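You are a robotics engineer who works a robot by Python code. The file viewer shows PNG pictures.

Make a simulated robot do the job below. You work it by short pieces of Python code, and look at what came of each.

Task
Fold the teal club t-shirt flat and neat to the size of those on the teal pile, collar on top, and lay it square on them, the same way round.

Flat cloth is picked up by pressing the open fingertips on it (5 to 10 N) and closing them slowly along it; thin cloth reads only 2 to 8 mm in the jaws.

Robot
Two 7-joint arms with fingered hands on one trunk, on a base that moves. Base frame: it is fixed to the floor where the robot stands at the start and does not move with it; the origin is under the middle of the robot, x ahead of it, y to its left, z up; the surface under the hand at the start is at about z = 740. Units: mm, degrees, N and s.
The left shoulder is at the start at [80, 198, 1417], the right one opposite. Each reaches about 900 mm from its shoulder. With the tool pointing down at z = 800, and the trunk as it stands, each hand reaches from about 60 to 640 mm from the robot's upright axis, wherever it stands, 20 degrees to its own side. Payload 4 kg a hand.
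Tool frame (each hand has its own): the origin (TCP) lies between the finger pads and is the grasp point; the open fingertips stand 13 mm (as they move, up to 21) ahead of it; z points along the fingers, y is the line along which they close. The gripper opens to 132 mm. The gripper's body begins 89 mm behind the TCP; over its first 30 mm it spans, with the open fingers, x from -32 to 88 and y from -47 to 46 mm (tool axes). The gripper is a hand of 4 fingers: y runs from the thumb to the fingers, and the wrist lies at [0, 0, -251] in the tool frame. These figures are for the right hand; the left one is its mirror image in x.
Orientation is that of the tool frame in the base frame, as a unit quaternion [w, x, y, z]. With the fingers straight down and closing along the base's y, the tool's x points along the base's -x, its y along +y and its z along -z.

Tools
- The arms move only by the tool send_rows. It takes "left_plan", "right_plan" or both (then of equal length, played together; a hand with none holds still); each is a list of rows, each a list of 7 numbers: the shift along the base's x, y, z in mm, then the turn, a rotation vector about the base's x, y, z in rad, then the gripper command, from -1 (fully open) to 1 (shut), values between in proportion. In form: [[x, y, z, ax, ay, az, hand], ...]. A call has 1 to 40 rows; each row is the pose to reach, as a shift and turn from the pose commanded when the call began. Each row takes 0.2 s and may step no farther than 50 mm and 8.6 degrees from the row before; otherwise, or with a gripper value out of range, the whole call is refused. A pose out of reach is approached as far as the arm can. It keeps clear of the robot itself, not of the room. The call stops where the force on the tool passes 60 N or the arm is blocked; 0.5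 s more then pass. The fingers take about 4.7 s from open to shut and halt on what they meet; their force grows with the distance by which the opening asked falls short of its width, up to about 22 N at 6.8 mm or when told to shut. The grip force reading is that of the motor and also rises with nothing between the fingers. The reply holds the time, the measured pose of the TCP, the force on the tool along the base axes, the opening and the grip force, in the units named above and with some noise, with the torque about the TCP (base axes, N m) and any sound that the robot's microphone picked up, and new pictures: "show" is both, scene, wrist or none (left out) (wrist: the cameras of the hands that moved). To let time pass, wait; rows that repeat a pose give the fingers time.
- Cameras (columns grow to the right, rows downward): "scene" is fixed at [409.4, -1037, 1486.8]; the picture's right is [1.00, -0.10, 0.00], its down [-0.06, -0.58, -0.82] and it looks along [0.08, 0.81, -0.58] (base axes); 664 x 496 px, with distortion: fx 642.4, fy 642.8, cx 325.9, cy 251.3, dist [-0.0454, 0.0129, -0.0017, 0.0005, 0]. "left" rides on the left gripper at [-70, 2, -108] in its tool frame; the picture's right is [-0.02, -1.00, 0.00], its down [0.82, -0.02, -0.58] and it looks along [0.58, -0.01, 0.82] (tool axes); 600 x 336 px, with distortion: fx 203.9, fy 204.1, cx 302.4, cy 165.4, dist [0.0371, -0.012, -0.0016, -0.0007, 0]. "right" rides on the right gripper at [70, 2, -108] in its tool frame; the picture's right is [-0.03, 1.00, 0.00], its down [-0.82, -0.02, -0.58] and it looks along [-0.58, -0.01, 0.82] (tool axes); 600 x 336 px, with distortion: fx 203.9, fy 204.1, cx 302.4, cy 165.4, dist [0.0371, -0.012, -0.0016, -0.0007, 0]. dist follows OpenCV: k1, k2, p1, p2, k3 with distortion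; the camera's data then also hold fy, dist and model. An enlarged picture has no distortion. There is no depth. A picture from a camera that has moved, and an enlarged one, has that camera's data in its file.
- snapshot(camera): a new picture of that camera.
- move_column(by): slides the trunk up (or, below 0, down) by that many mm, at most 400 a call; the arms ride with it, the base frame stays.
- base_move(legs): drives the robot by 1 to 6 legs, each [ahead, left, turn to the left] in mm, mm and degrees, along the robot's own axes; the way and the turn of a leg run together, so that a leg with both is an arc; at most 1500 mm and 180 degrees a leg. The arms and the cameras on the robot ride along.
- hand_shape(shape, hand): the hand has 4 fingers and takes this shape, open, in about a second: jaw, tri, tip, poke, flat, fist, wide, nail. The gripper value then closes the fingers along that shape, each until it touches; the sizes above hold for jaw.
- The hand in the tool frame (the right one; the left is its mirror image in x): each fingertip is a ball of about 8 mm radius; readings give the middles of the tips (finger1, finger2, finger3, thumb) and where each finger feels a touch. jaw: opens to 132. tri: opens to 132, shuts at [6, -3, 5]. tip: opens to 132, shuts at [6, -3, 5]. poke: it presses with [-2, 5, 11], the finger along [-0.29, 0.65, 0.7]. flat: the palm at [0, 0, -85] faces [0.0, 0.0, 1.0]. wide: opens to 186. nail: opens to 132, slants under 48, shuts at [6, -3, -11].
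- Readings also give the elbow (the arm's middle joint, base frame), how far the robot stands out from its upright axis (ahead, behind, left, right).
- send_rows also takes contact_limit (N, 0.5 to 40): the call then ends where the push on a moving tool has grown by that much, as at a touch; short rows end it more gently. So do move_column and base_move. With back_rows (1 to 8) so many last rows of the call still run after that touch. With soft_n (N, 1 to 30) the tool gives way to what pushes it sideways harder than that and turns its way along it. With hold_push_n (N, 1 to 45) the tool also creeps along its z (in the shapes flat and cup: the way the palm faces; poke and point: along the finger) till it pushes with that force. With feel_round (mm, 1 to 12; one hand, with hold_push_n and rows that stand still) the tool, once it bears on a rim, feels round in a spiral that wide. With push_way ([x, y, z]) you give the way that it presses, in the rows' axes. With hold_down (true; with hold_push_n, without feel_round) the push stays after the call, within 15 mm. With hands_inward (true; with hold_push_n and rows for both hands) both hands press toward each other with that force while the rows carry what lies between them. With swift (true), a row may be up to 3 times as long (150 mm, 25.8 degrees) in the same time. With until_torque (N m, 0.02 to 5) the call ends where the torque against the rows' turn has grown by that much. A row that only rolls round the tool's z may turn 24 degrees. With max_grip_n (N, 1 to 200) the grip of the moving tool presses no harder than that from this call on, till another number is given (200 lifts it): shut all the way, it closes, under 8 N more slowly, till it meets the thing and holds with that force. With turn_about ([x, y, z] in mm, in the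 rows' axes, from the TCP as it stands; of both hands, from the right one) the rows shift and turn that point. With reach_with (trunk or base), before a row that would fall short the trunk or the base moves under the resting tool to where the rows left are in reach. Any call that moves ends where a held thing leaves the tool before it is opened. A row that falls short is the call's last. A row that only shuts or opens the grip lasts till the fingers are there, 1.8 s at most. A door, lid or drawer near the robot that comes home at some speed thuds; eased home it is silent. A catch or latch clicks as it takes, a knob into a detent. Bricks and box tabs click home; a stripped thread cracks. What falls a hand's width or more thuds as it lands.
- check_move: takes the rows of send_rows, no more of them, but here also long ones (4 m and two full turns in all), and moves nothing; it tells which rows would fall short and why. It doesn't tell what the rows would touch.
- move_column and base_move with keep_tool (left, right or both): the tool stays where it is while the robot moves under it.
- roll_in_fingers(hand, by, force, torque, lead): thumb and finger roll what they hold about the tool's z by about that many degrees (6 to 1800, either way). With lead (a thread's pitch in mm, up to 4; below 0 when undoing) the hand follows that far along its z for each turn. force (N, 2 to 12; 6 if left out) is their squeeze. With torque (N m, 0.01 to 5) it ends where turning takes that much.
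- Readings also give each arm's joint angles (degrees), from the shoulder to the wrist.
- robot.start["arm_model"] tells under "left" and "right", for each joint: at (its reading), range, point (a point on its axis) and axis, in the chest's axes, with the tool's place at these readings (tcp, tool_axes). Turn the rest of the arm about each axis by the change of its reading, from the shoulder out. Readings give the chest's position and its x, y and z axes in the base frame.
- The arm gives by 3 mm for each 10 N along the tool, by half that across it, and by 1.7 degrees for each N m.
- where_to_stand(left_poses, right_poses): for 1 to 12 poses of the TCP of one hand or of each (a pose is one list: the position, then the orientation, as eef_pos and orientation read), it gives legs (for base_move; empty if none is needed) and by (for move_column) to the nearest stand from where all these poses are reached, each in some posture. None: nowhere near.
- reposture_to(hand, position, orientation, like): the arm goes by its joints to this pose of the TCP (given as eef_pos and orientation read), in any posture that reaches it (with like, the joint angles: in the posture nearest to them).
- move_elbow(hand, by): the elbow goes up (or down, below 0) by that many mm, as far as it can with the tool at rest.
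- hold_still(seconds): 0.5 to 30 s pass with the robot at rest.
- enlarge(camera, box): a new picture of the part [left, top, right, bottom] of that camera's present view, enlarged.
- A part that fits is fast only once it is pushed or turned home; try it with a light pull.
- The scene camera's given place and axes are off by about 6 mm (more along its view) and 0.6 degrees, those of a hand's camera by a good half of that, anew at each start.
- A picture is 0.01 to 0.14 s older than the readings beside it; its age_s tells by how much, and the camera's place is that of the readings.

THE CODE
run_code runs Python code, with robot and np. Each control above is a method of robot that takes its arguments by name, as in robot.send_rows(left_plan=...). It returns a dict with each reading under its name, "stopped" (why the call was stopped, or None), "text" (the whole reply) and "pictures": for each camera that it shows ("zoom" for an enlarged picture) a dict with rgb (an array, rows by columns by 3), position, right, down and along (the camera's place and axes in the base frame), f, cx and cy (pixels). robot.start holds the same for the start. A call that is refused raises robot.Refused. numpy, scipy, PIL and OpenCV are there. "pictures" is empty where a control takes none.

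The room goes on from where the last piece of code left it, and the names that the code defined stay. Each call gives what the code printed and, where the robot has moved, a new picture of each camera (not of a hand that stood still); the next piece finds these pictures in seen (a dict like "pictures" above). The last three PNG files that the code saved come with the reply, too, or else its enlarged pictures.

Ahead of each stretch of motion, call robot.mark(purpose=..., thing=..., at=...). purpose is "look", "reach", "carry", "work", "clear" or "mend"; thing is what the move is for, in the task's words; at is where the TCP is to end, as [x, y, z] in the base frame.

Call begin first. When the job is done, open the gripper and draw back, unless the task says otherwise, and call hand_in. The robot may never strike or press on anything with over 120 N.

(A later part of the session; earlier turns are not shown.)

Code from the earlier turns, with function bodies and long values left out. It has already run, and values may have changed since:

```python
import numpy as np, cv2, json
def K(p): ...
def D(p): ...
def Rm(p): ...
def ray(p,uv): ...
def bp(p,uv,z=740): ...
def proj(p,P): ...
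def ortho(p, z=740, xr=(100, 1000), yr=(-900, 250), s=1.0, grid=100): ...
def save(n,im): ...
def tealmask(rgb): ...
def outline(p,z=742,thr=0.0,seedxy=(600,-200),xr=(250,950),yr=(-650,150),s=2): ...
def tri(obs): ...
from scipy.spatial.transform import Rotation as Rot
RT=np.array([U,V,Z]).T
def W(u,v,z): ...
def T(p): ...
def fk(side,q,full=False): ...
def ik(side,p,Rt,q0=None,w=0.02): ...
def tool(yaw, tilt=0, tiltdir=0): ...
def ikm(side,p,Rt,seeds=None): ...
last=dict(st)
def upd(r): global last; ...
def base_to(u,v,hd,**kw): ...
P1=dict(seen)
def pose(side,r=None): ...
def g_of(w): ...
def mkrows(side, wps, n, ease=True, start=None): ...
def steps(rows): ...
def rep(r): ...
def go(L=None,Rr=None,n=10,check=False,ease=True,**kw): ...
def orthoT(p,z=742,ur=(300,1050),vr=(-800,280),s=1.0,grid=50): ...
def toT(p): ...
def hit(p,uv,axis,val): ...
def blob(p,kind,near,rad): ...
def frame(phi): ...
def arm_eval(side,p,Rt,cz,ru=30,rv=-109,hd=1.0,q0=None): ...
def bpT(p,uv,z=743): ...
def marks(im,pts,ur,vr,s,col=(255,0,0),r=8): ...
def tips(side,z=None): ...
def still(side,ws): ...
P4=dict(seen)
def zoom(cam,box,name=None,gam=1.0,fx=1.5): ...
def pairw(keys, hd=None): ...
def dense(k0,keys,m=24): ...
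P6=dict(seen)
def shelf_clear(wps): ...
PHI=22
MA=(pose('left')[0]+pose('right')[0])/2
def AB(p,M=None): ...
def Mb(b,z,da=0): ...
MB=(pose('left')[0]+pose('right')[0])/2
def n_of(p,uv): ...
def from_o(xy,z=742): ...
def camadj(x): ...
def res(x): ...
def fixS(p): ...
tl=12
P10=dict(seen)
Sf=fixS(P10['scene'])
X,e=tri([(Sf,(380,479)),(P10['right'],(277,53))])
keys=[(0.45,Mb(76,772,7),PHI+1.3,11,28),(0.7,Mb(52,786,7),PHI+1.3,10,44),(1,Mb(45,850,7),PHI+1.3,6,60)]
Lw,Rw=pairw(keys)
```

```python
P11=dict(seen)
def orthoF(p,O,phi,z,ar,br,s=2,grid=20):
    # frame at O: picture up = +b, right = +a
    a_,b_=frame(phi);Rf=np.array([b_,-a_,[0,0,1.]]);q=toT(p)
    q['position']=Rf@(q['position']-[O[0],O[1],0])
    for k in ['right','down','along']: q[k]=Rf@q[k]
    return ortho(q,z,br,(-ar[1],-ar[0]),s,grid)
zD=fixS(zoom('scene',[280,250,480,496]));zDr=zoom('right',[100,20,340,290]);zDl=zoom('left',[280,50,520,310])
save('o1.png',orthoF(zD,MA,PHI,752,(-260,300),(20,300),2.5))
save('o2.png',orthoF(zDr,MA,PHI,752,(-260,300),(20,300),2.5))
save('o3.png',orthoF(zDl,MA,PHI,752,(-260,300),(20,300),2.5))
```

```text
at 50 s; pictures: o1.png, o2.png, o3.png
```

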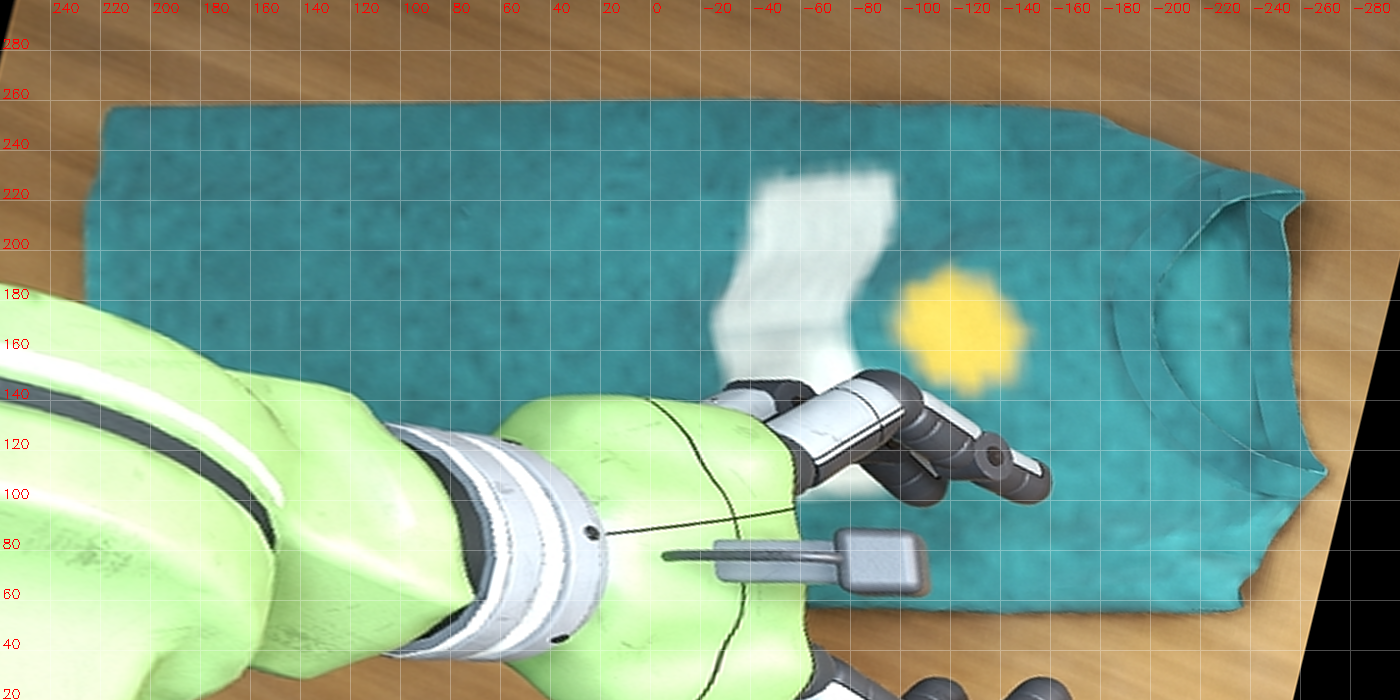

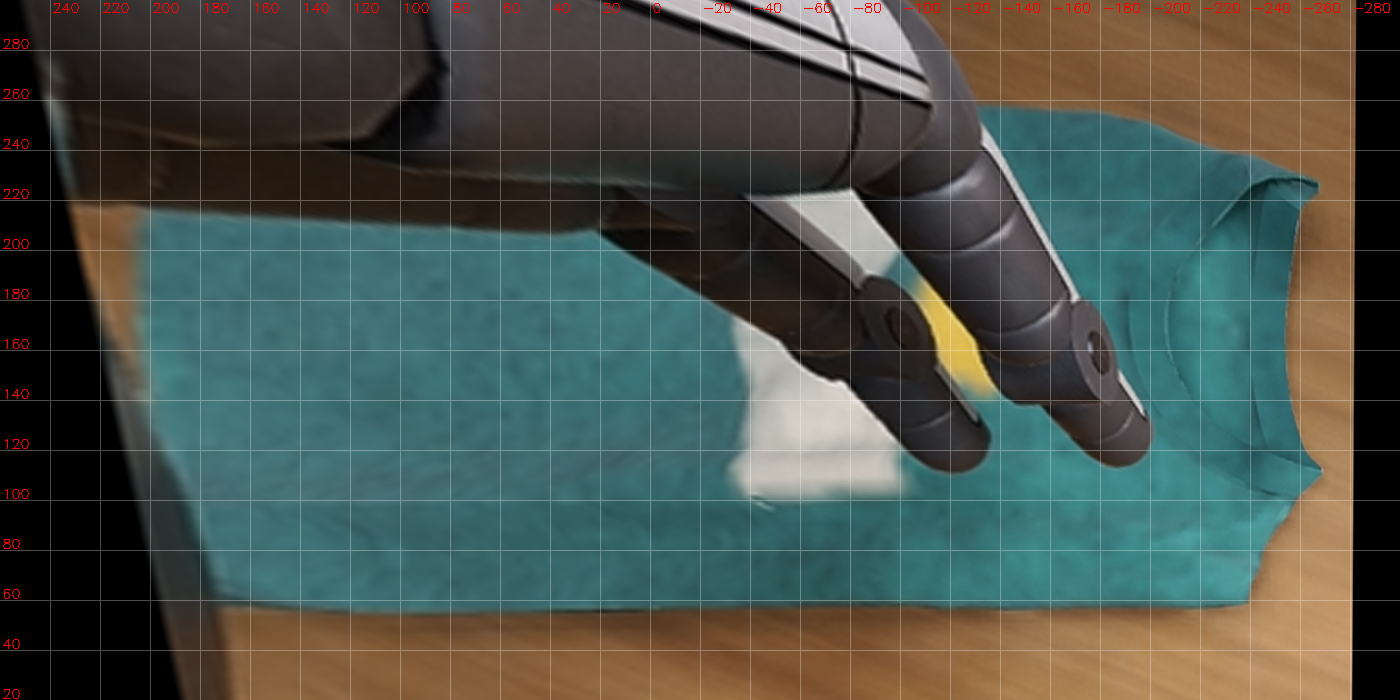

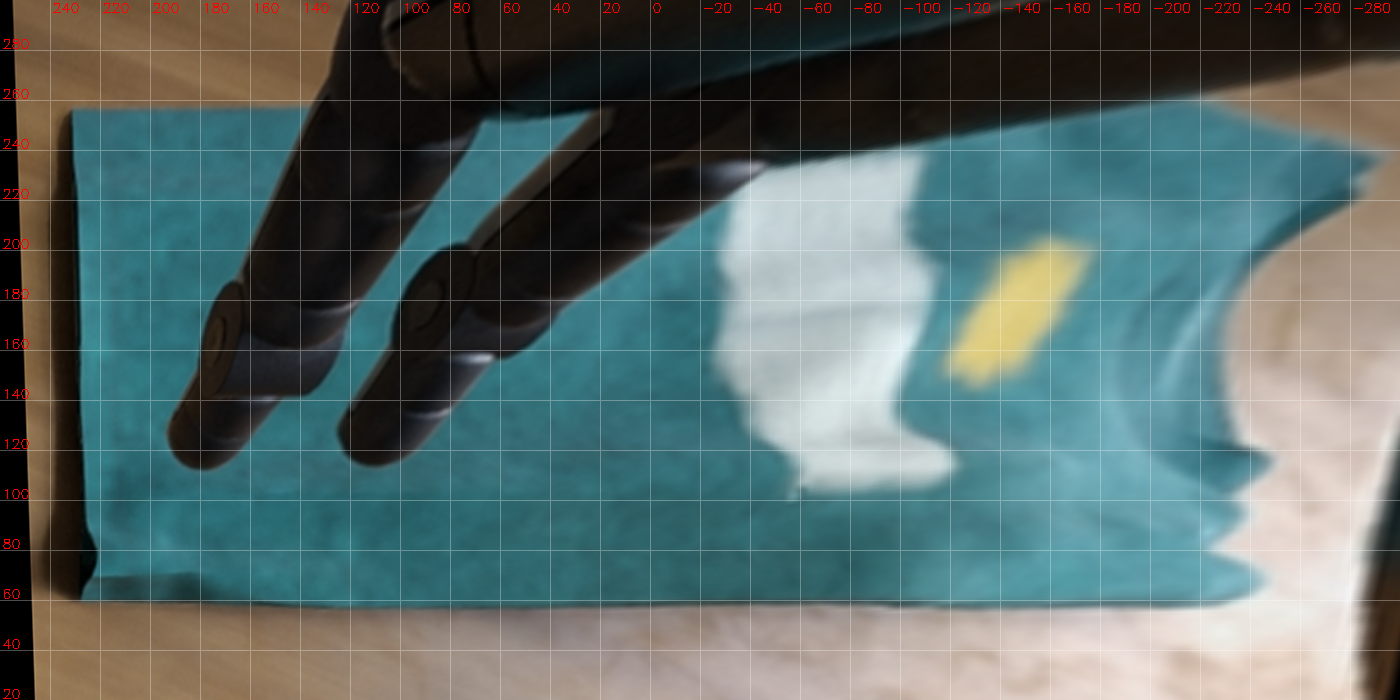

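```python
_=zoom('scene',[310,390,470,496],'z1.png',0.8,fx=2);_=zoom('right',[110,25,320,145],'z2.png',fx=2);_=zoom('left',[300,40,520,160],'z3.png',0.55,fx=2)
```

```text
at 50 s; pictures: z1.png, z2.png, z3.png
```

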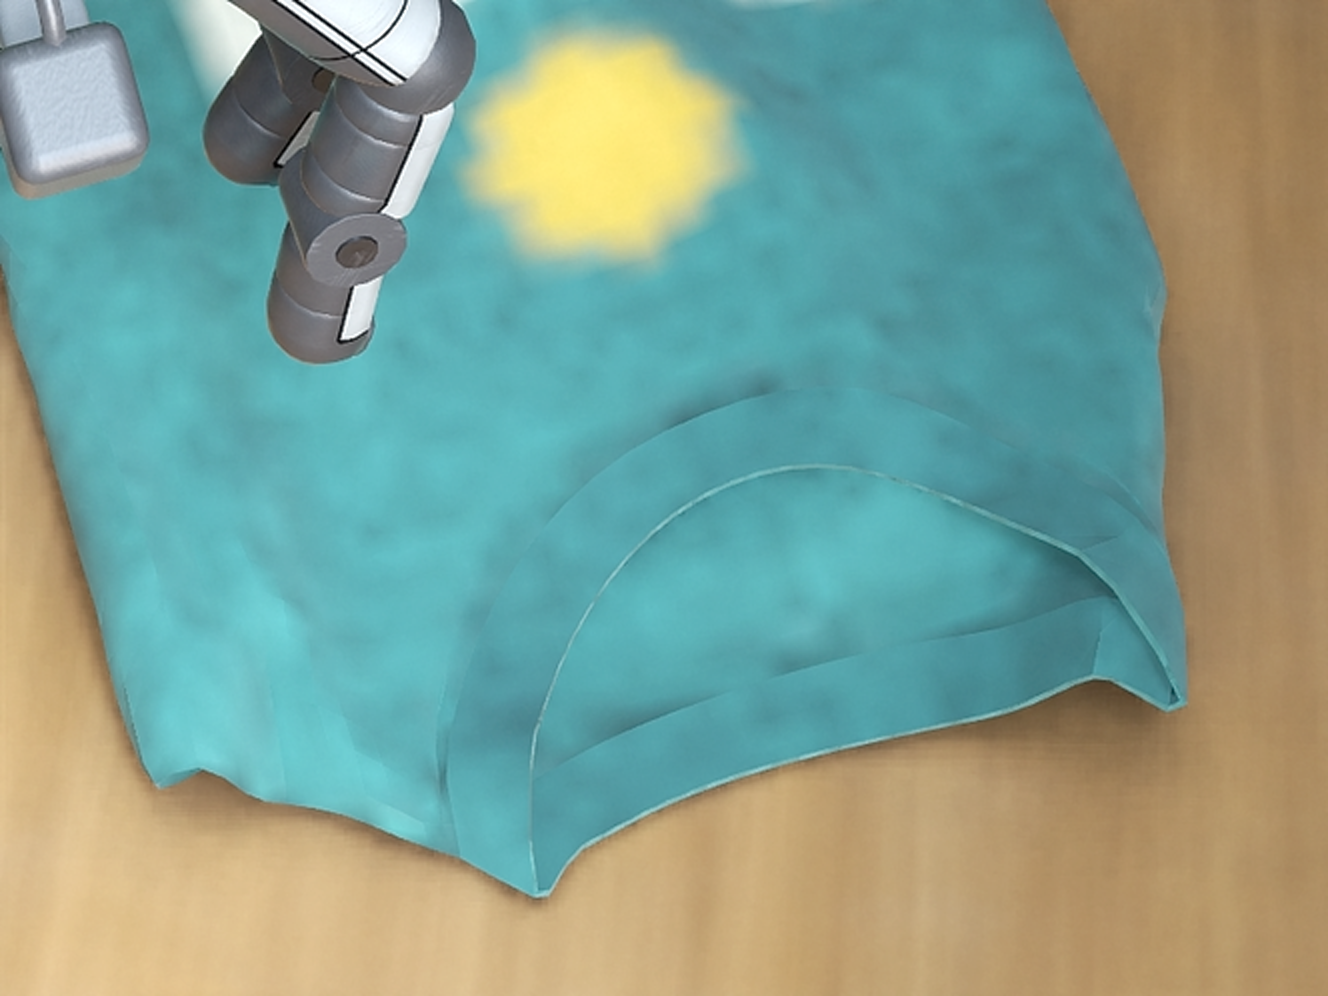

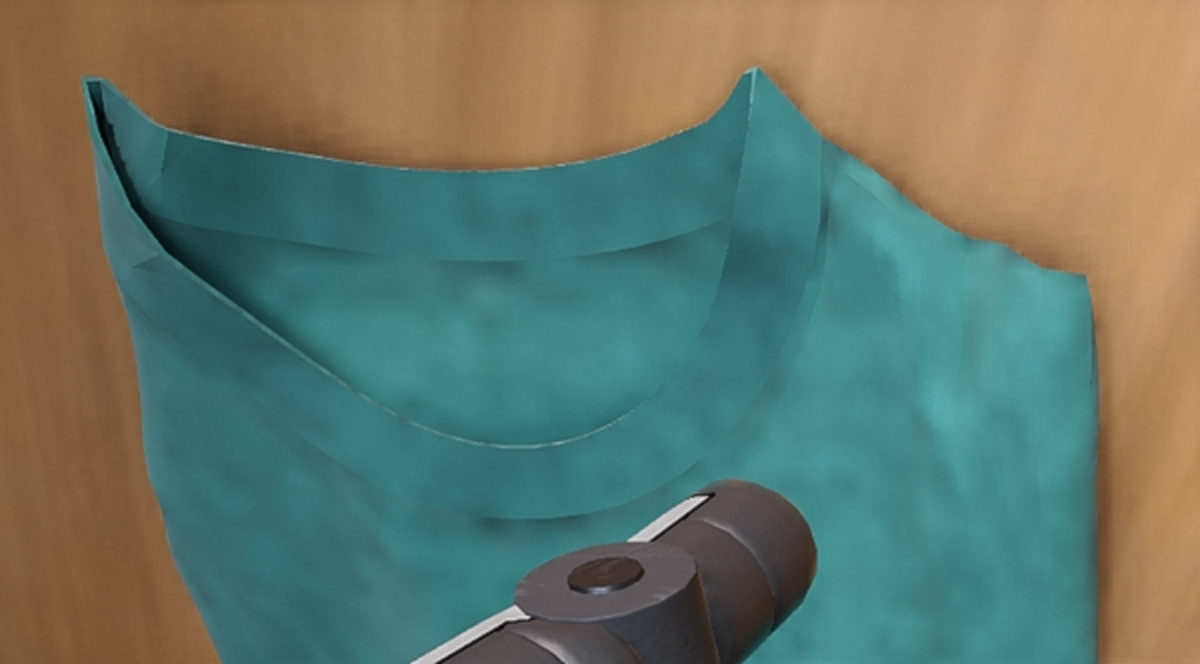

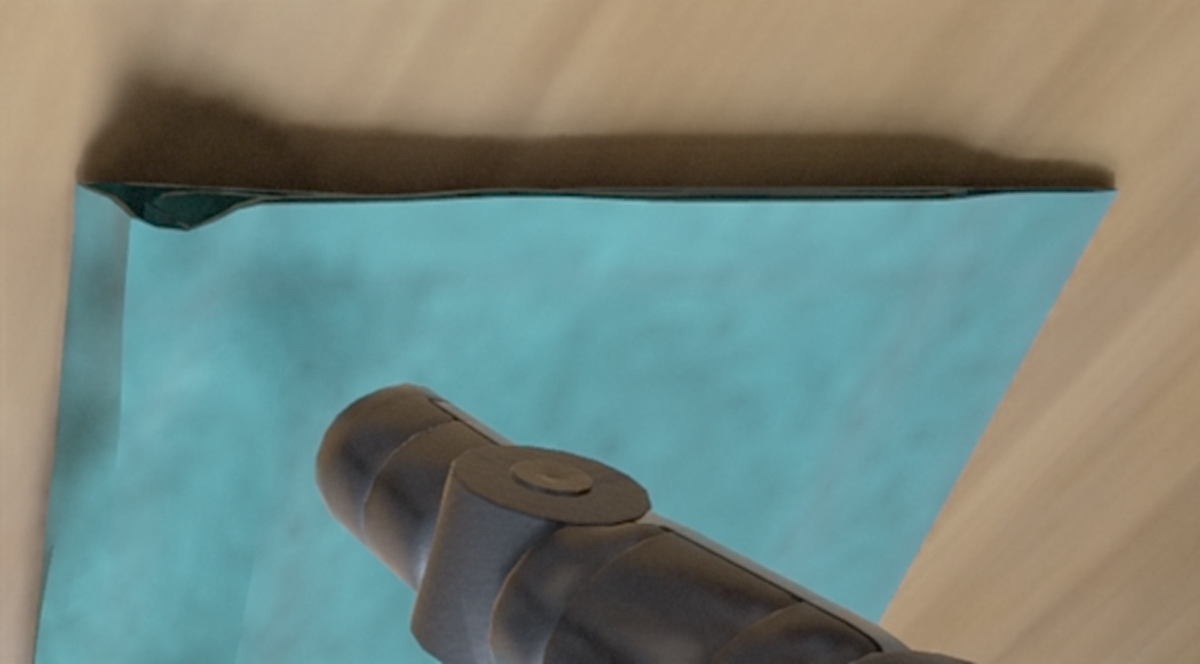

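```python
def armpts(side,p,Rt,stand,cz=1426,q0=None):
    ru,rv,hd=stand
    q,e=arm_eval(side,p,Rt,cz,ru,rv,hd,q0)
    tp,ta,pts=fk(side,q,True);Rz=Rot.from_euler('z',hd,degrees=True).as_matrix()
    return q,e,np.vstack([pts,tp])@Rz.T+[ru+3,rv,cz]
def segd(a,b):
    s=np.linspace(0,1,25)[:,None];A=np.vstack([a[i]*(1-s)+a[i+1]*s for i in range(len(a)-1)]);B=np.vstack([b[i]*(1-s)+b[i+1]*s for i in range(len(b)-1)])
    return np.linalg.norm(A[:,None]-B[None],axis=2).min()
H2=72
def pair2(M,hd,tl=0):
    # hd: heading the print faces (collar way); left hand is on its left
    f=np.array([np.cos(np.radians(hd)),np.sin(np.radians(hd)),0]);l=np.array([-f[1],f[0],0]);Rr=tool(hd-90,tl,hd);M=np.array(M,float)
    return (M+H2*l,Rr),(M-H2*l,Rr)
Mp=Mb(157,760,20);print(Mp,pair2(Mp,-68)[0][0],pair2(Mp,-68)[1][0])
def ev(stand,M,hd,tl,cz=1426):
    (pl,Rl),(pr,Rr)=pair2(M,hd,tl)
    ql,el,al=armpts('left',pl,Rl,stand,cz);qr,er,ar=armpts('right',pr,Rr,stand,cz)
    return f'e {el:.0f},{er:.0f} gap {segd(al[1:],ar[1:]):.0f} qL {ql.round()} qR {qr.round()}'
for stand in [(95,-70,-10),(100,-40,-10),(100,-110,-20),(110,-20,-15)]:
    print(stand)
    for M,hd,tl in [(Mp,-68,0),((585,-190,900),-62,0),((570,-260,1030),-45,12),((600,-260,1045),-10,20)]:
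        print('  ',ev(stand,M,hd,tl))
for stand in [(95,-560,-5),(60,-560,-5),(60,-620,0)]:
    print(stand)
    for M,hd,tl in [((655,-644,1045),4,15),((550,-651,920),4,15),((440,-658,800),4,10),((440,-658,800),4,20)]:
        print('  ',ev(stand,M,hd,tl))
# base outline and the side table
print('base',bpT(P6['left'],[(110,96),(135,88),(148,65),(155,10)],250).round())
print('side table',bpT(P1['right'],[(48,37),(22,29),(0,32),(128,178)],740).round())
```

```text
[ 588.8204653  -142.17000533  760.        ] [ 655.57770283 -115.1983306   760.        ] [ 522.06322777 -169.14168005  760.        ]
(95, -70, -10)
   e 0,0 gap 117 qL [-17.  43.  -4.  24. 159.  74. -62.] qR [-26.   3.  18.  57. 152.  94.  56.]
   e 0,0 gap 124 qL [-21.  22.  24.  47. 142. 114. -68.] qR [-18.  -8.  33.  79. 132. 131.  22.]
   e 0,0 gap 143 qL [-27.   9.  42.  65. 134. 131. -55.] qR [-11. -20.  54.  89. 107. 152. -23.]
   e 0,0 gap 144 qL [-32.   2.  43.  77. 122. 131. -20.] qR [ -4. -13.  50.  87. 131. 131. -44.]
(100, -40, -10)
   e 4,0 gap 122 qL [-20.  51. -12.  20. 161.  69. -57.] qR [-22.   0.  20.  60. 151.  95.  51.]
   e 0,0 gap 128 qL [-24.  26.  21.  45. 143. 112. -64.] qR [-14. -10.  33.  81. 132. 131.  18.]
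   e 0,0 gap 144 qL [-30.  13.  40.  62. 134. 129. -51.] qR [ -5. -21.  54.  90. 109. 151. -26.]
   e 0,0 gap 144 qL [-35.   6.  41.  74. 122. 130. -16.] qR [  1. -14.  50.  87. 133. 131. -48.]
(100, -110, -20)
   e 0,0 gap 104 qL [ -2.  15.  16.  44. 154.  89. -72.] qR [-40.  15.  13.  48. 154.  90.  62.]
   e 0,0 gap 118 qL [ -7.   4.  36.  59. 138. 122. -77.] qR [-33.   1.  30.  72. 134. 128.  30.]
   e 0,0 gap 142 qL [-13.  -7.  52.  75. 130. 138. -63.] qR [-27. -12.  51.  84. 106. 152. -17.]
   e 0,0 gap 144 qL [-18. -13.  49.  89. 119. 136. -27.] qR [-21.  -7.  47.  82. 130. 130. -37.]
(110, -20, -15)
   e 0,0 gap 122 qL [-18.  37.   0.  29. 158.  78. -57.] qR [-24.   1.  19.  59. 152.  95.  49.]
   e 0,0 gap 131 qL [-22.  21.  25.  48. 142. 115. -63.] qR [-16.  -8.  33.  79. 133. 131.  15.]
   e 0,0 gap 144 qL [-28.  10.  41.  65. 133. 131. -49.] qR [ -8. -19.  53.  88. 111. 149. -27.]
   e 0,0 gap 144 qL [-34.   3.  42.  76. 119. 132. -15.] qR [ -2. -11.  50.  85. 134. 130. -50.]
(95, -560, -5)
   e 0,0 gap 144 qL [-23.   5.  43.  73. 120. 138. -24.] qR [-11.   2.  46.  72. 130. 133. -48.]
   e 0,0 gap 144 qL [-32. -14.  36.  84. 131. 117.   0.] qR [-11. -21.  40.  87. 143. 111. -34.]
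   e 0,0 gap 144 qL [-43. -22.  28.  81. 142.  98.  23.] qR [-12. -32.  31.  87. 153.  90. -24.]
   e 0,0 gap 144 qL [-50. -25.  26.  84. 136.  90.  35.] qR [-13. -38.  29.  91. 158.  73. -16.]
(60, -560, -5)
   e 0,0 gap 144 qL [-21.  12.  39.  67. 123. 133. -22.] qR [-10.  11.  41.  66. 133. 129. -45.]
   e 0,0 gap 144 qL [-29.  -8.  35.  79. 133. 114.  -2.] qR [-11. -13.  38.  81. 144. 110. -34.]
   e 0,0 gap 144 qL [-38. -17.  28.  77. 143.  97.  19.] qR [-11. -26.  31.  82. 152.  92. -25.]
   e 0,0 gap 144 qL [-44. -21.  26.  80. 138.  88.  31.] qR [-12. -32.  29.  87. 158.  75. -18.]
(60, -620, 0)
   e 0,0 gap 144 qL [-19.  11.  40.  67. 126. 132. -27.] qR [-12.   9.  42.  68. 130. 131. -40.]
   e 0,0 gap 144 qL [-26. -11.  36.  81. 135. 113.  -9.] qR [-14. -15.  38.  83. 141. 111. -26.]
   e 0,0 gap 144 qL [-34. -21.  29.  80. 145.  95.  10.] qR [-18. -27.  31.  83. 150.  92. -13.]
   e 0,0 gap 144 qL [-39. -26.  27.  84. 141.  84.  22.] qR [-20. -33.  29.  88. 152.  76.  -3.]
base [[ 175. -264.  250.]
 [ 237. -214.  250.]
 [ 265. -122.  250.]
 [ 267.   50.  250.]]
side table [[ 326. -797.  740.]
 [ 315. -830.  740.]
 [ 318. -867.  740.]
 [ 596. -813.  740.]]
at 50 s; pictures: none, as the robot has not moved
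```

```python
for dz in [130,150,180]:
    (pl_,Rl),(pr_,Rr_)=pair2(Mp+[0,0,dz],-68)
    print(dz,ev((30,-109,1),Mp,-68,0,1426-dz))
    Lw=[(1,pl_,Rl,64)];Rw=[(1,pr_,Rr_,64)]
    go(Lw,Rw,16,check=True)
q=lambda Rr:(lambda x:[x[3],x[0],x[1],x[2]])(Rot.from_matrix(RT@Rr).as_quat().tolist())
(pl_,Rl),(pr_,Rr_)=pair2(Mp,-68)
print(robot.where_to_stand(left_poses=[[*W(*pl_).tolist(),*q(Rl)]],right_poses=[[*W(*pr_).tolist(),*q(Rr_)]])['text'])
```

```text
130 e 0,0 gap 103 qL [-22.  63. -11.  20. 155.  86. -72.] qR [-17.   2.  28.  70. 136. 125.  42.]
{'left_plan': (np.float64(22.7), 7.1), 'right_plan': (np.float64(15.5), 7.1)}
every row is in reach
left fingertips at the last pose, as now bent (base frame): [[617.0, -238.0, 884.0], [581.0, -243.0, 885.0], [591.0, -318.0, 884.0], [627.0, -314.0, 884.0]]
right fingertips at the last pose, as now bent (base frame): [[438.0, -261.0, 885.0], [474.0, -258.0, 885.0], [484.0, -331.0, 885.0], [447.0, -337.0, 885.0]]
150 e 0,0 gap 99 qL [-22.  52.   2.  27. 150.  97. -77.] qR [-17.   2.  29.  73. 133. 131.  39.]
{'left_plan': (np.float64(22.9), 7.1), 'right_plan': (np.float64(15.9), 7.1)}
every row is in reach
left fingertips at the last pose, as now bent (base frame): [[617.0, -238.0, 904.0], [581.0, -243.0, 905.0], [591.0, -318.0, 904.0], [627.0, -314.0, 904.0]]
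right fingertips at the last pose, as now bent (base frame): [[438.0, -261.0, 905.0], [474.0, -258.0, 905.0], [484.0, -331.0, 905.0], [447.0, -337.0, 905.0]]
180 e 0,0 gap 98 qL [-22.  47.   9.  32. 146. 107. -81.] qR [-17.   2.  31.  76. 126. 140.  33.]
{'left_plan': (np.float64(23.5), 7.1), 'right_plan': (np.float64(16.8), 7.1)}
every row is in reach
left fingertips at the last pose, as now bent (base frame): [[617.0, -238.0, 934.0], [581.0, -243.0, 935.0], [591.0, -318.0, 934.0], [627.0, -314.0, 934.0]]
right fingertips at the last pose, as now bent (base frame): [[438.0, -261.0, 935.0], [474.0, -258.0, 935.0], [484.0, -331.0, 935.0], [447.0, -337.0, 935.0]]
legs: [[0.0, -75.0, 0.0], [0.0, 0.0, -15.0]]
by: -400.0
at 50 s; pictures: scene
```

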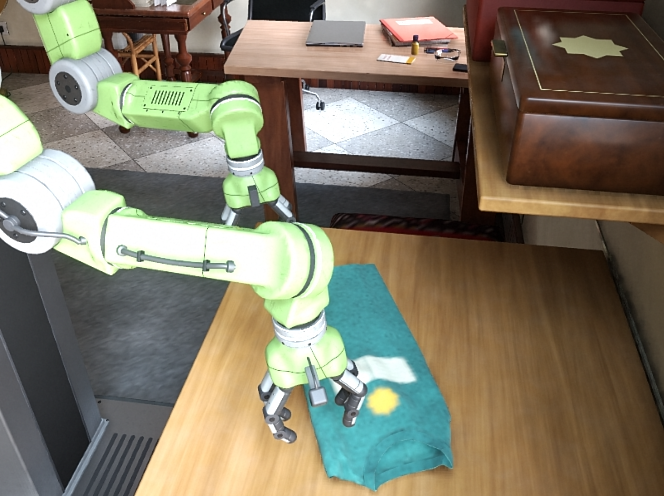

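```python
for cz in [1281,1266]:
    print('chest',cz)
    for M,hd,tl in [(Mp,-68,0),((583,-175,860),-66,0),((575,-230,950),-55,5),((575,-260,1030),-40,12),((590,-280,1045),-15,20),((600,-280,1045),4,22)]:
        print('  ',ev((30,-109,1),M,hd,tl,cz))
    for stand in [(30,-520,0),(50,-600,0)]:
        print(' ',stand)
        for M,hd,tl in [((650,-644,1045),4,22),((550,-651,920),4,20),((440,-658,800),4,20),((440,-658,800),4,25)]:
            print('  ',ev(stand,M,hd,tl,cz))
```

```text
chest 1281
   e 0,0 gap 99 qL [-22.  54.   0.  26. 151.  96. -76.] qR [-17.   2.  29.  72. 134. 129.  40.]
   e 0,0 gap 106 qL [-25.  45.  18.  35. 139. 121. -84.] qR [-13.  -4.  46.  75. 109. 161.   8.]
   e 0,0 gap 128 qL [-28.  41.  30.  41. 131. 137. -79.] qR [ -6. -21.  87.  53. 104. 161. -11.]
   e 0,21 gap 139 qL [-30.  35.  43.  46. 123. 147. -69.] qR [ -2. -20.  92.  57.  99. 161. -34.]
   e 0,0 gap 144 qL [-35.  27.  46.  57. 115. 146. -43.] qR [  5. -12.  83.  65. 107. 158. -59.]
   e 0,0 gap 142 qL [-39.  26.  47.  58. 103. 150. -28.] qR [  9.  -2.  73.  66. 121. 153. -73.]
  (30, -520, 0)
   e 0,0 gap 144 qL [-30.  29.  43.  58. 109. 145. -30.] qR [  1.  13.  59.  63. 122. 148. -64.]
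   e 0,0 gap 144 qL [-37.   4.  44.  75. 114. 137. -17.] qR [  2. -15.  54.  87. 131. 136. -56.]
   e 0,0 gap 143 qL [-49. -13.  37.  86. 123. 120.   8.] qR [  4. -37.  41. 105. 148. 108. -43.]
   e 0,0 gap 143 qL [-51. -15.  36.  88. 122. 115.  13.] qR [  5. -40.  39. 108. 154.  99. -39.]
  (50, -600, 0)
   e 0,0 gap 144 qL [-23.  14.  58.  62. 106. 151. -42.] qR [-10.   9.  62.  64. 116. 150. -58.]
   e 0,0 gap 144 qL [-29. -10.  51.  85. 114. 141. -27.] qR [-11. -17.  54.  90. 125. 138. -46.]
   e 0,0 gap 144 qL [-41. -27.  38.  99. 126. 118.   2.] qR [-15. -38.  39. 108. 142. 108. -24.]
   e 0,0 gap 144 qL [-44. -29.  37. 101. 125. 112.   8.] qR [-16. -41.  37. 111. 145.  99. -19.]
chest 1266
   e 0,0 gap 98 qL [-22.  50.   5.  29. 149. 101. -79.] qR [-17.   2.  30.  74. 131. 134.  37.]
   e 0,0 gap 106 qL [-25.  44.  20.  36. 137. 124. -86.] qR [-13.  -7.  55.  70. 109. 161.   8.]
   e 0,1 gap 128 qL [-28.  41.  32.  40. 129. 139. -81.] qR [ -6. -21.  92.  49. 104. 161. -11.]
   e 0,31 gap 137 qL [-30.  36.  45.  44. 121. 149. -71.] qR [ -2. -19.  92.  57.  99. 161. -34.]
   e 0,0 gap 144 qL [-35.  28.  48.  55. 113. 148. -45.] qR [  5. -12.  87.  61. 106. 159. -61.]
   e 0,0 gap 142 qL [-39.  27.  49.  56. 100. 152. -31.] qR [  9.  -2.  77.  62. 119. 155. -75.]
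  (30, -520, 0)
   e 0,0 gap 144 qL [-30.  30.  45.  56. 107. 147. -32.] qR [  1.  13.  62.  60. 120. 150. -66.]
   e 0,0 gap 144 qL [-37.   5.  46.  74. 112. 141. -20.] qR [  2. -15.  57.  86. 129. 139. -58.]
   e 0,0 gap 143 qL [-49. -13.  38.  87. 121. 123.   6.] qR [  4. -37.  42. 106. 146. 112. -44.]
   e 0,0 gap 143 qL [-51. -15.  37.  89. 120. 118.  11.] qR [  5. -40.  40. 110. 152. 103. -41.]
  (50, -600, 0)
   e 0,0 gap 144 qL [-23.  15.  61.  59. 104. 154. -44.] qR [-10.  10.  65.  61. 114. 152. -59.]
   e 0,0 gap 144 qL [-29. -10.  54.  84. 111. 144. -30.] qR [-11. -17.  57.  89. 123. 141. -49.]
   e 0,0 gap 144 qL [-41. -27.  40. 101. 124. 122.  -1.] qR [-15. -38.  40. 109. 140. 112. -26.]
   e 0,0 gap 144 qL [-44. -29.  38. 103. 123. 115.   6.] qR [-16. -41.  38. 113. 143. 103. -21.]
at 50 s; pictures: none, as the robot has not moved
```

```python
robot.mark(purpose='reach',thing='teal club t-shirt, middle line',at=W(*pair2(Mp,-68)[1][0]).round().tolist())
r=upd(robot.move_column(by=-140,keep_tool='both'));rep(r)
(pl_,Rl),(pr_,Rr_)=pair2(Mp+[0,0,45],-68)
Lw=[(0.8,pl_+[-22,22,8],Rl,64),(1,pl_,Rl,64)];Rw=[(0.8,pr_+[2,-24,8],Rr_,64),(1,pr_,Rr_,64)]
pl=dict(left_plan=mkrows('left',Lw,18)[0],right_plan=mkrows('right',Rw,18)[0])
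t=robot.check_move(**pl)['text'];print(t,[steps(v) for v in pl.values()],shelf_clear(Lw))
if 'every row is in reach' in t and max(steps(v)[1] for v in pl.values())<8.6:
    r=go(Lw,Rw,18)
```

```text
stopped: None clock 54.4
  left [399.3  16.2 852. ] z [ 0.1   0.04 -0.99] x [ 0.39 -0.92 -0.  ] F [ 0.5 -1.   0.6] w 59.1 gf 0.1 q [-18. -24.  30. 108. 122. 140. -15.]
  right [ 562.1 -360.8  851.5] z [ 0.1   0.04 -0.99] x [ 0.39 -0.92 -0.  ] F [ 0.2 -1.   0.4] w 59.5 gf 0.0 q [ 10.   8.  18.  85. 134. 134. -80.]
  chest [  34. -110. 1329.]
  > right hand out of reach, approached as far as the arm can: row 1
every row is in reach
left fingertips at the last pose, as now bent (base frame): [[617.0, -238.0, 798.0], [581.0, -243.0, 799.0], [591.0, -318.0, 799.0], [627.0, -314.0, 799.0]]
right fingertips at the last pose, as now bent (base frame): [[439.0, -260.0, 800.0], [475.0, -257.0, 800.0], [484.0, -331.0, 799.0], [447.0, -336.0, 800.0]] [(np.float64(23.6), 7.9), (np.float64(15.4), 7.9)] 31
stopped: None clock 59.2
  left [ 655.7 -114.8  804.6] z [-0. -0. -1.] x [-0.93 -0.37  0.  ] F [ 0.3 -0.5  0.7] w 62.6 gf 0.1 q [-22.  54.  -2.  26. 152.  93. -75.]
  right [ 521.5 -168.7  805. ] z [ 0.  0. -1.] x [-0.93 -0.38  0.  ] F [ 0.9 -0.6 -1.9] w 63.0 gf 0.1 q [-18.  12.   6.  86. 132. 132.  39.]
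  chest [  36. -110. 1329.]
  > left joints allow a turn about the tool's z of: [100.0, -240.0]
  > right joints allow a turn about the tool's z of: [130.0, -210.0]
at 59 s; pictures: scene, right, left
```

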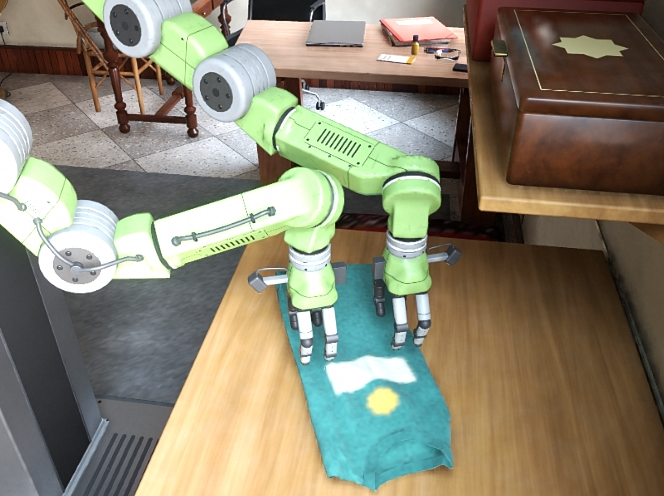

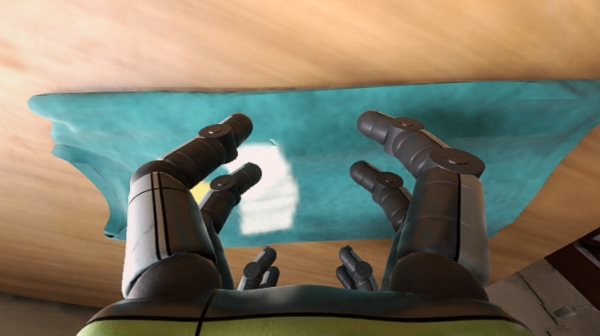

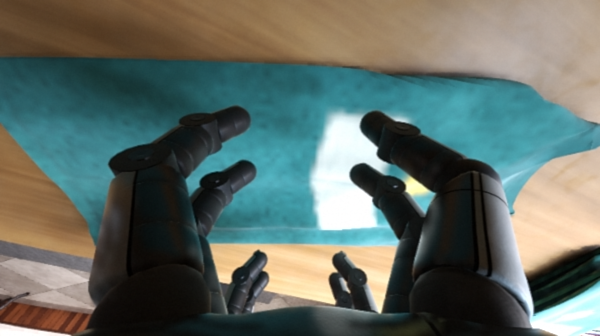

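```python
P12=dict(seen)
for nm,p in [('o1.png',P12['right']),('o2.png',P12['left']),('o3.png',fixS(P12['scene']))]:
    im=orthoF(p,MA,PHI,752,(-260,300),(20,300),2.5)
    for s in ['left','right']:
        for a,b,_ in AB(tips(s)): cv2.circle(im,(int((a+260)*2.5),int((300-b)*2.5)),20,(255,0,0),1)
    save(nm,im)
print(AB(pose('left')[0]),AB(pose('right')[0]))
X,e=tri([(P12['right'],(272,141)),(P12['left'],(316,228))]);print('book mark',AB(T(X)),e)
```

```text
[[ 19.7 229.2 804.6]] [[ 19.4  84.6 805. ]]
book mark [[ 41.9  97.6 758.1]] [3.8, 3.8]
at 59 s; pictures: o1.png, o2.png, o3.png
```

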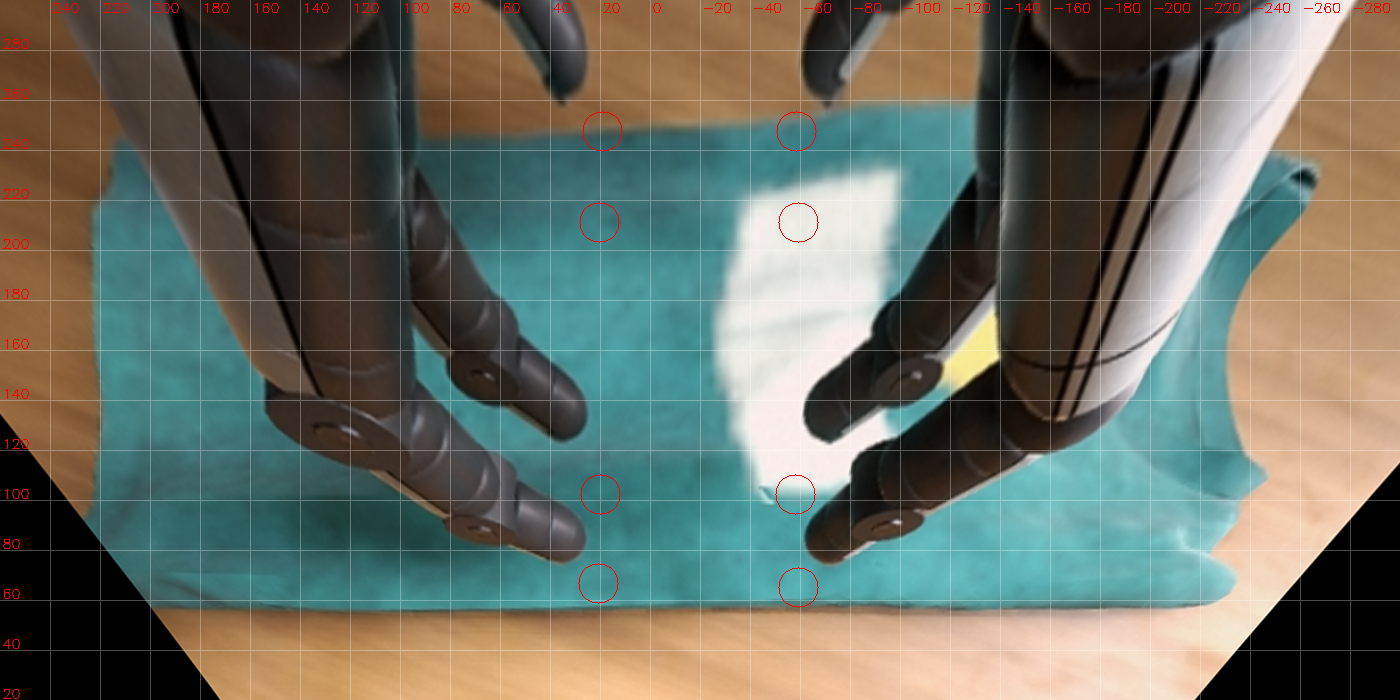

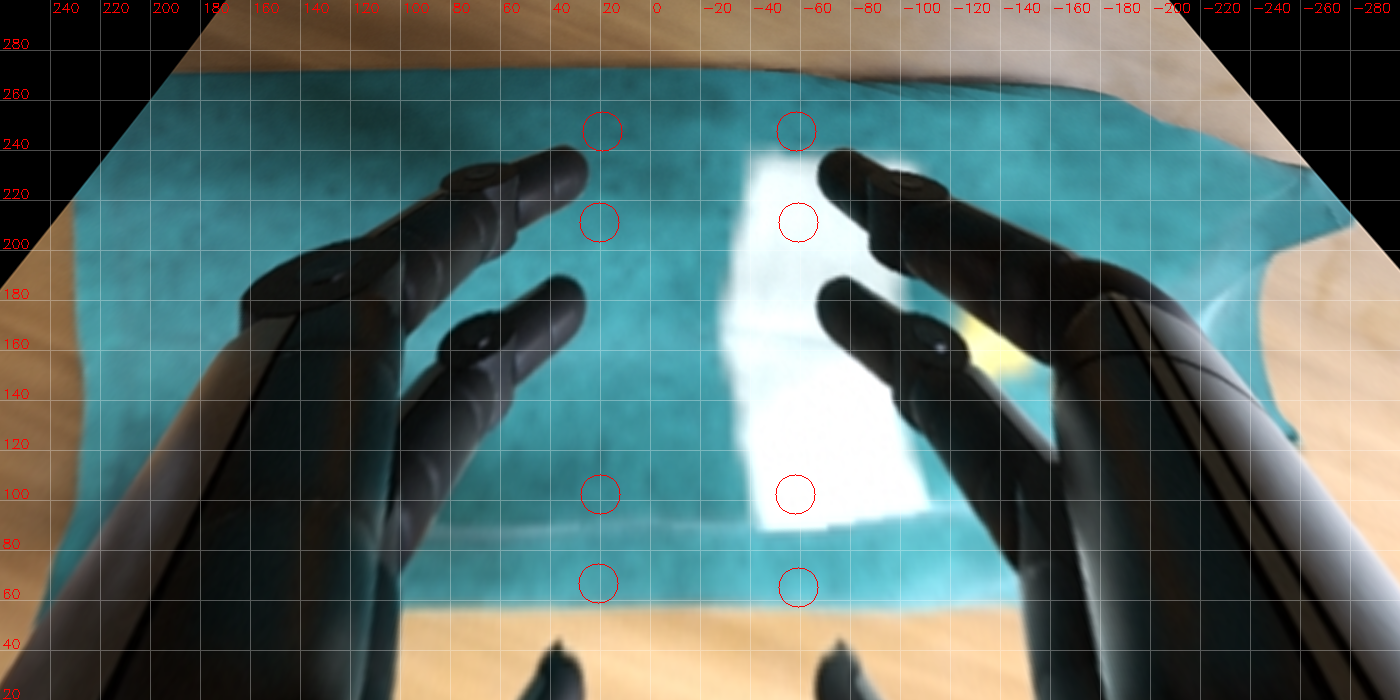

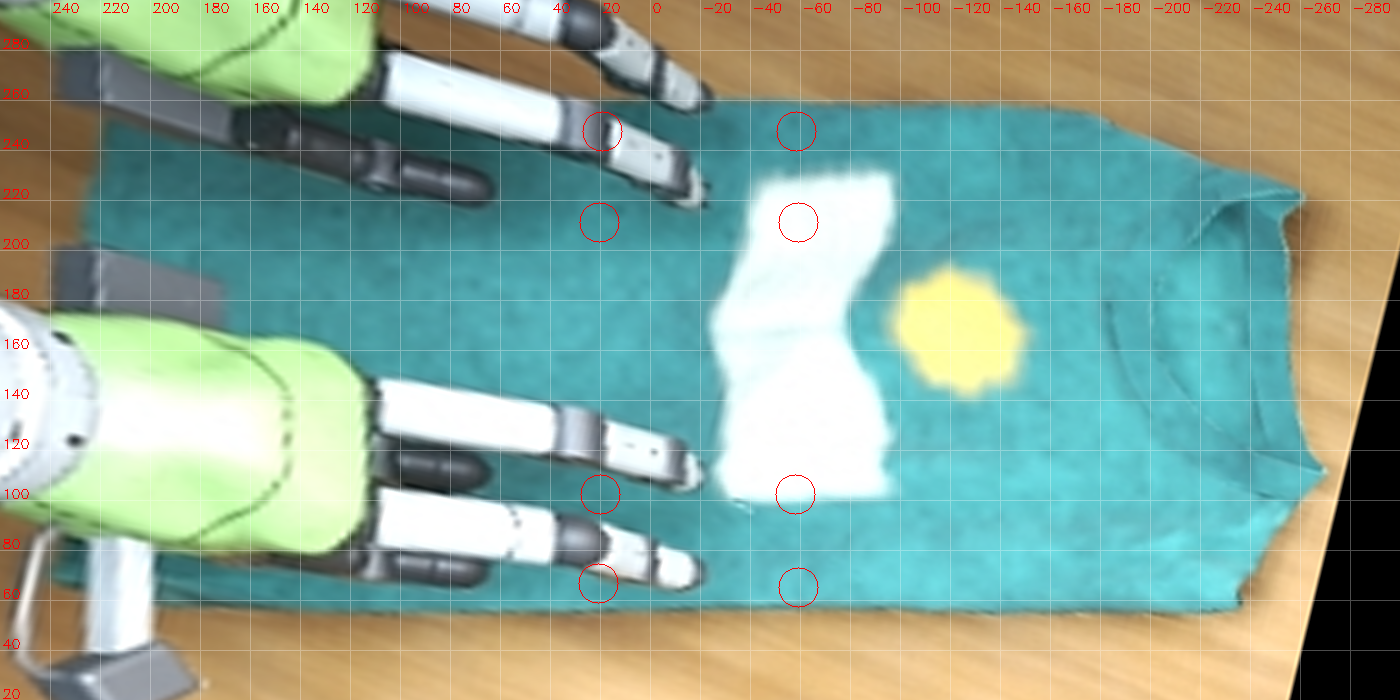

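```python
ims=[]
for s in ['left','right']:
    z=zoom(s,[200,90,410,205]);im=cv2.resize((255*(z['rgb']/255.)**0.6).astype(np.uint8),None,fx=2,fy=2,interpolation=cv2.INTER_CUBIC)
    zt=toT(z)
    for s2 in ['left','right']:
        for tpp in tips(s2):
            uv=proj(zt,[tpp])[0]*2+0.5;d=(tpp-zt['position'])@zt['along']
            if np.isfinite(uv).all(): cv2.circle(im,(int(uv[0]),int(uv[1])),int(8*z['f']*2/d),(255,0,0),1)
    save(f'z_{s}.png',im)
ur,vr=(480,720),(60,200);im=orthoT(P4['left'],744,ur,vr,4,10);marks(im,[(554.7,138.5),(620.7,134.5),(552.5,102.5),(618.5,98.5)],ur,vr,4);save('o1.png',im)
```

```text
at 59 s; pictures: z_left.png, z_right.png, o1.png
```

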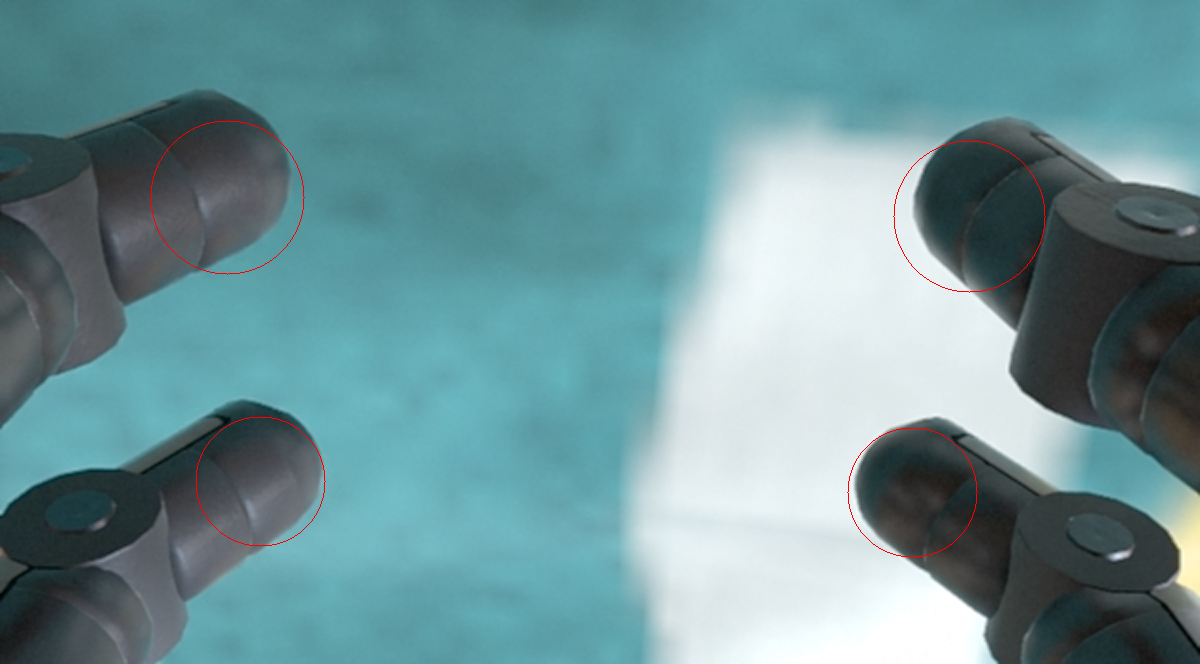

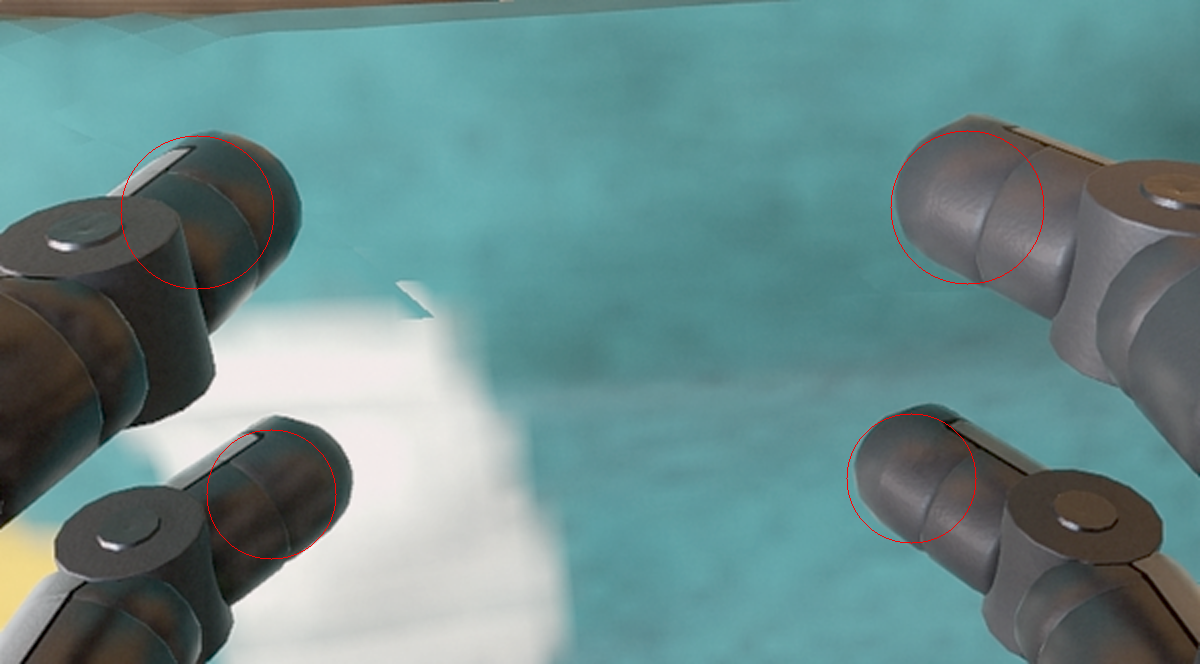

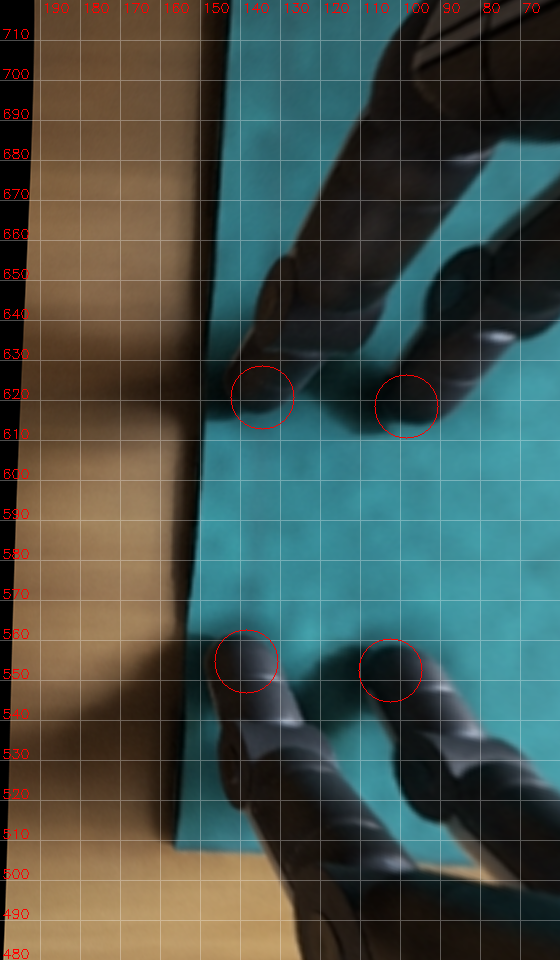

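```python
r=upd(robot.move_column(by=-40,contact_limit=6));rep(r)
r=upd(robot.send_rows(left_plan=still('left',[64]*6),right_plan=still('right',[64]*6),hold_push_n=7));rep(r)
print(AB(pose('left')[0]),AB(pose('right')[0]),last['left_fingertips'],last['right_fingertips'])
```

```text
stopped: None clock 62.3
  left [ 655.  -114.3  764.1] z [-0.  0. -1.] x [-0.93 -0.38  0.  ] F [ 0.8 -1.   1.3] w 62.6 gf 0.0 q [-22.  54.  -3.  26. 152.  93. -75.]
  right [ 521.7 -168.2  765.1] z [ 0.  0. -1.] x [-0.93 -0.38  0.  ] F [ 2.3 -1.8 -1.7] w 63.0 gf 0.0 q [-18.  12.   6.  86. 132. 131.  39.]
  chest [  35. -110. 1291.]
stopped: None clock 64.1
  left [ 654.5 -114.5  758.6] z [-0. -0. -1.] x [-0.93 -0.37  0.  ] F [ 1.3 -0.2  4.7] w 62.6 gf 0.1 q [-21.  58.  -6.  23. 154.  89. -74.]
  right [ 521.8 -167.7  757.5] z [ 0.01  0.   -1.  ] x [-0.93 -0.38 -0.01] F [ 1.3 -2.9  6.8] w 63.3 gf 0.1 q [-18.  13.   5.  86. 134. 128.  41.]
  chest [  34. -110. 1291.]
  > left joints allow a turn about the tool's z of: [100.0, -240.0]
  > right joints allow a turn about the tool's z of: [130.0, -210.0]
[[ 19.  228.2 758.6]] [[ 18.5  85.3 757.5]] [[-18.3, 38.6, 5.4], [18.4, 40.0, 4.8], [17.8, -39.8, 4.5], [-18.2, -38.7, 5.4]] [[17.9, 40.1, 4.9], [-17.8, 39.1, 5.3], [-17.9, -40.4, 4.6], [19.5, -39.8, 4.9]]
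at 64 s; pictures: scene, right, left
```

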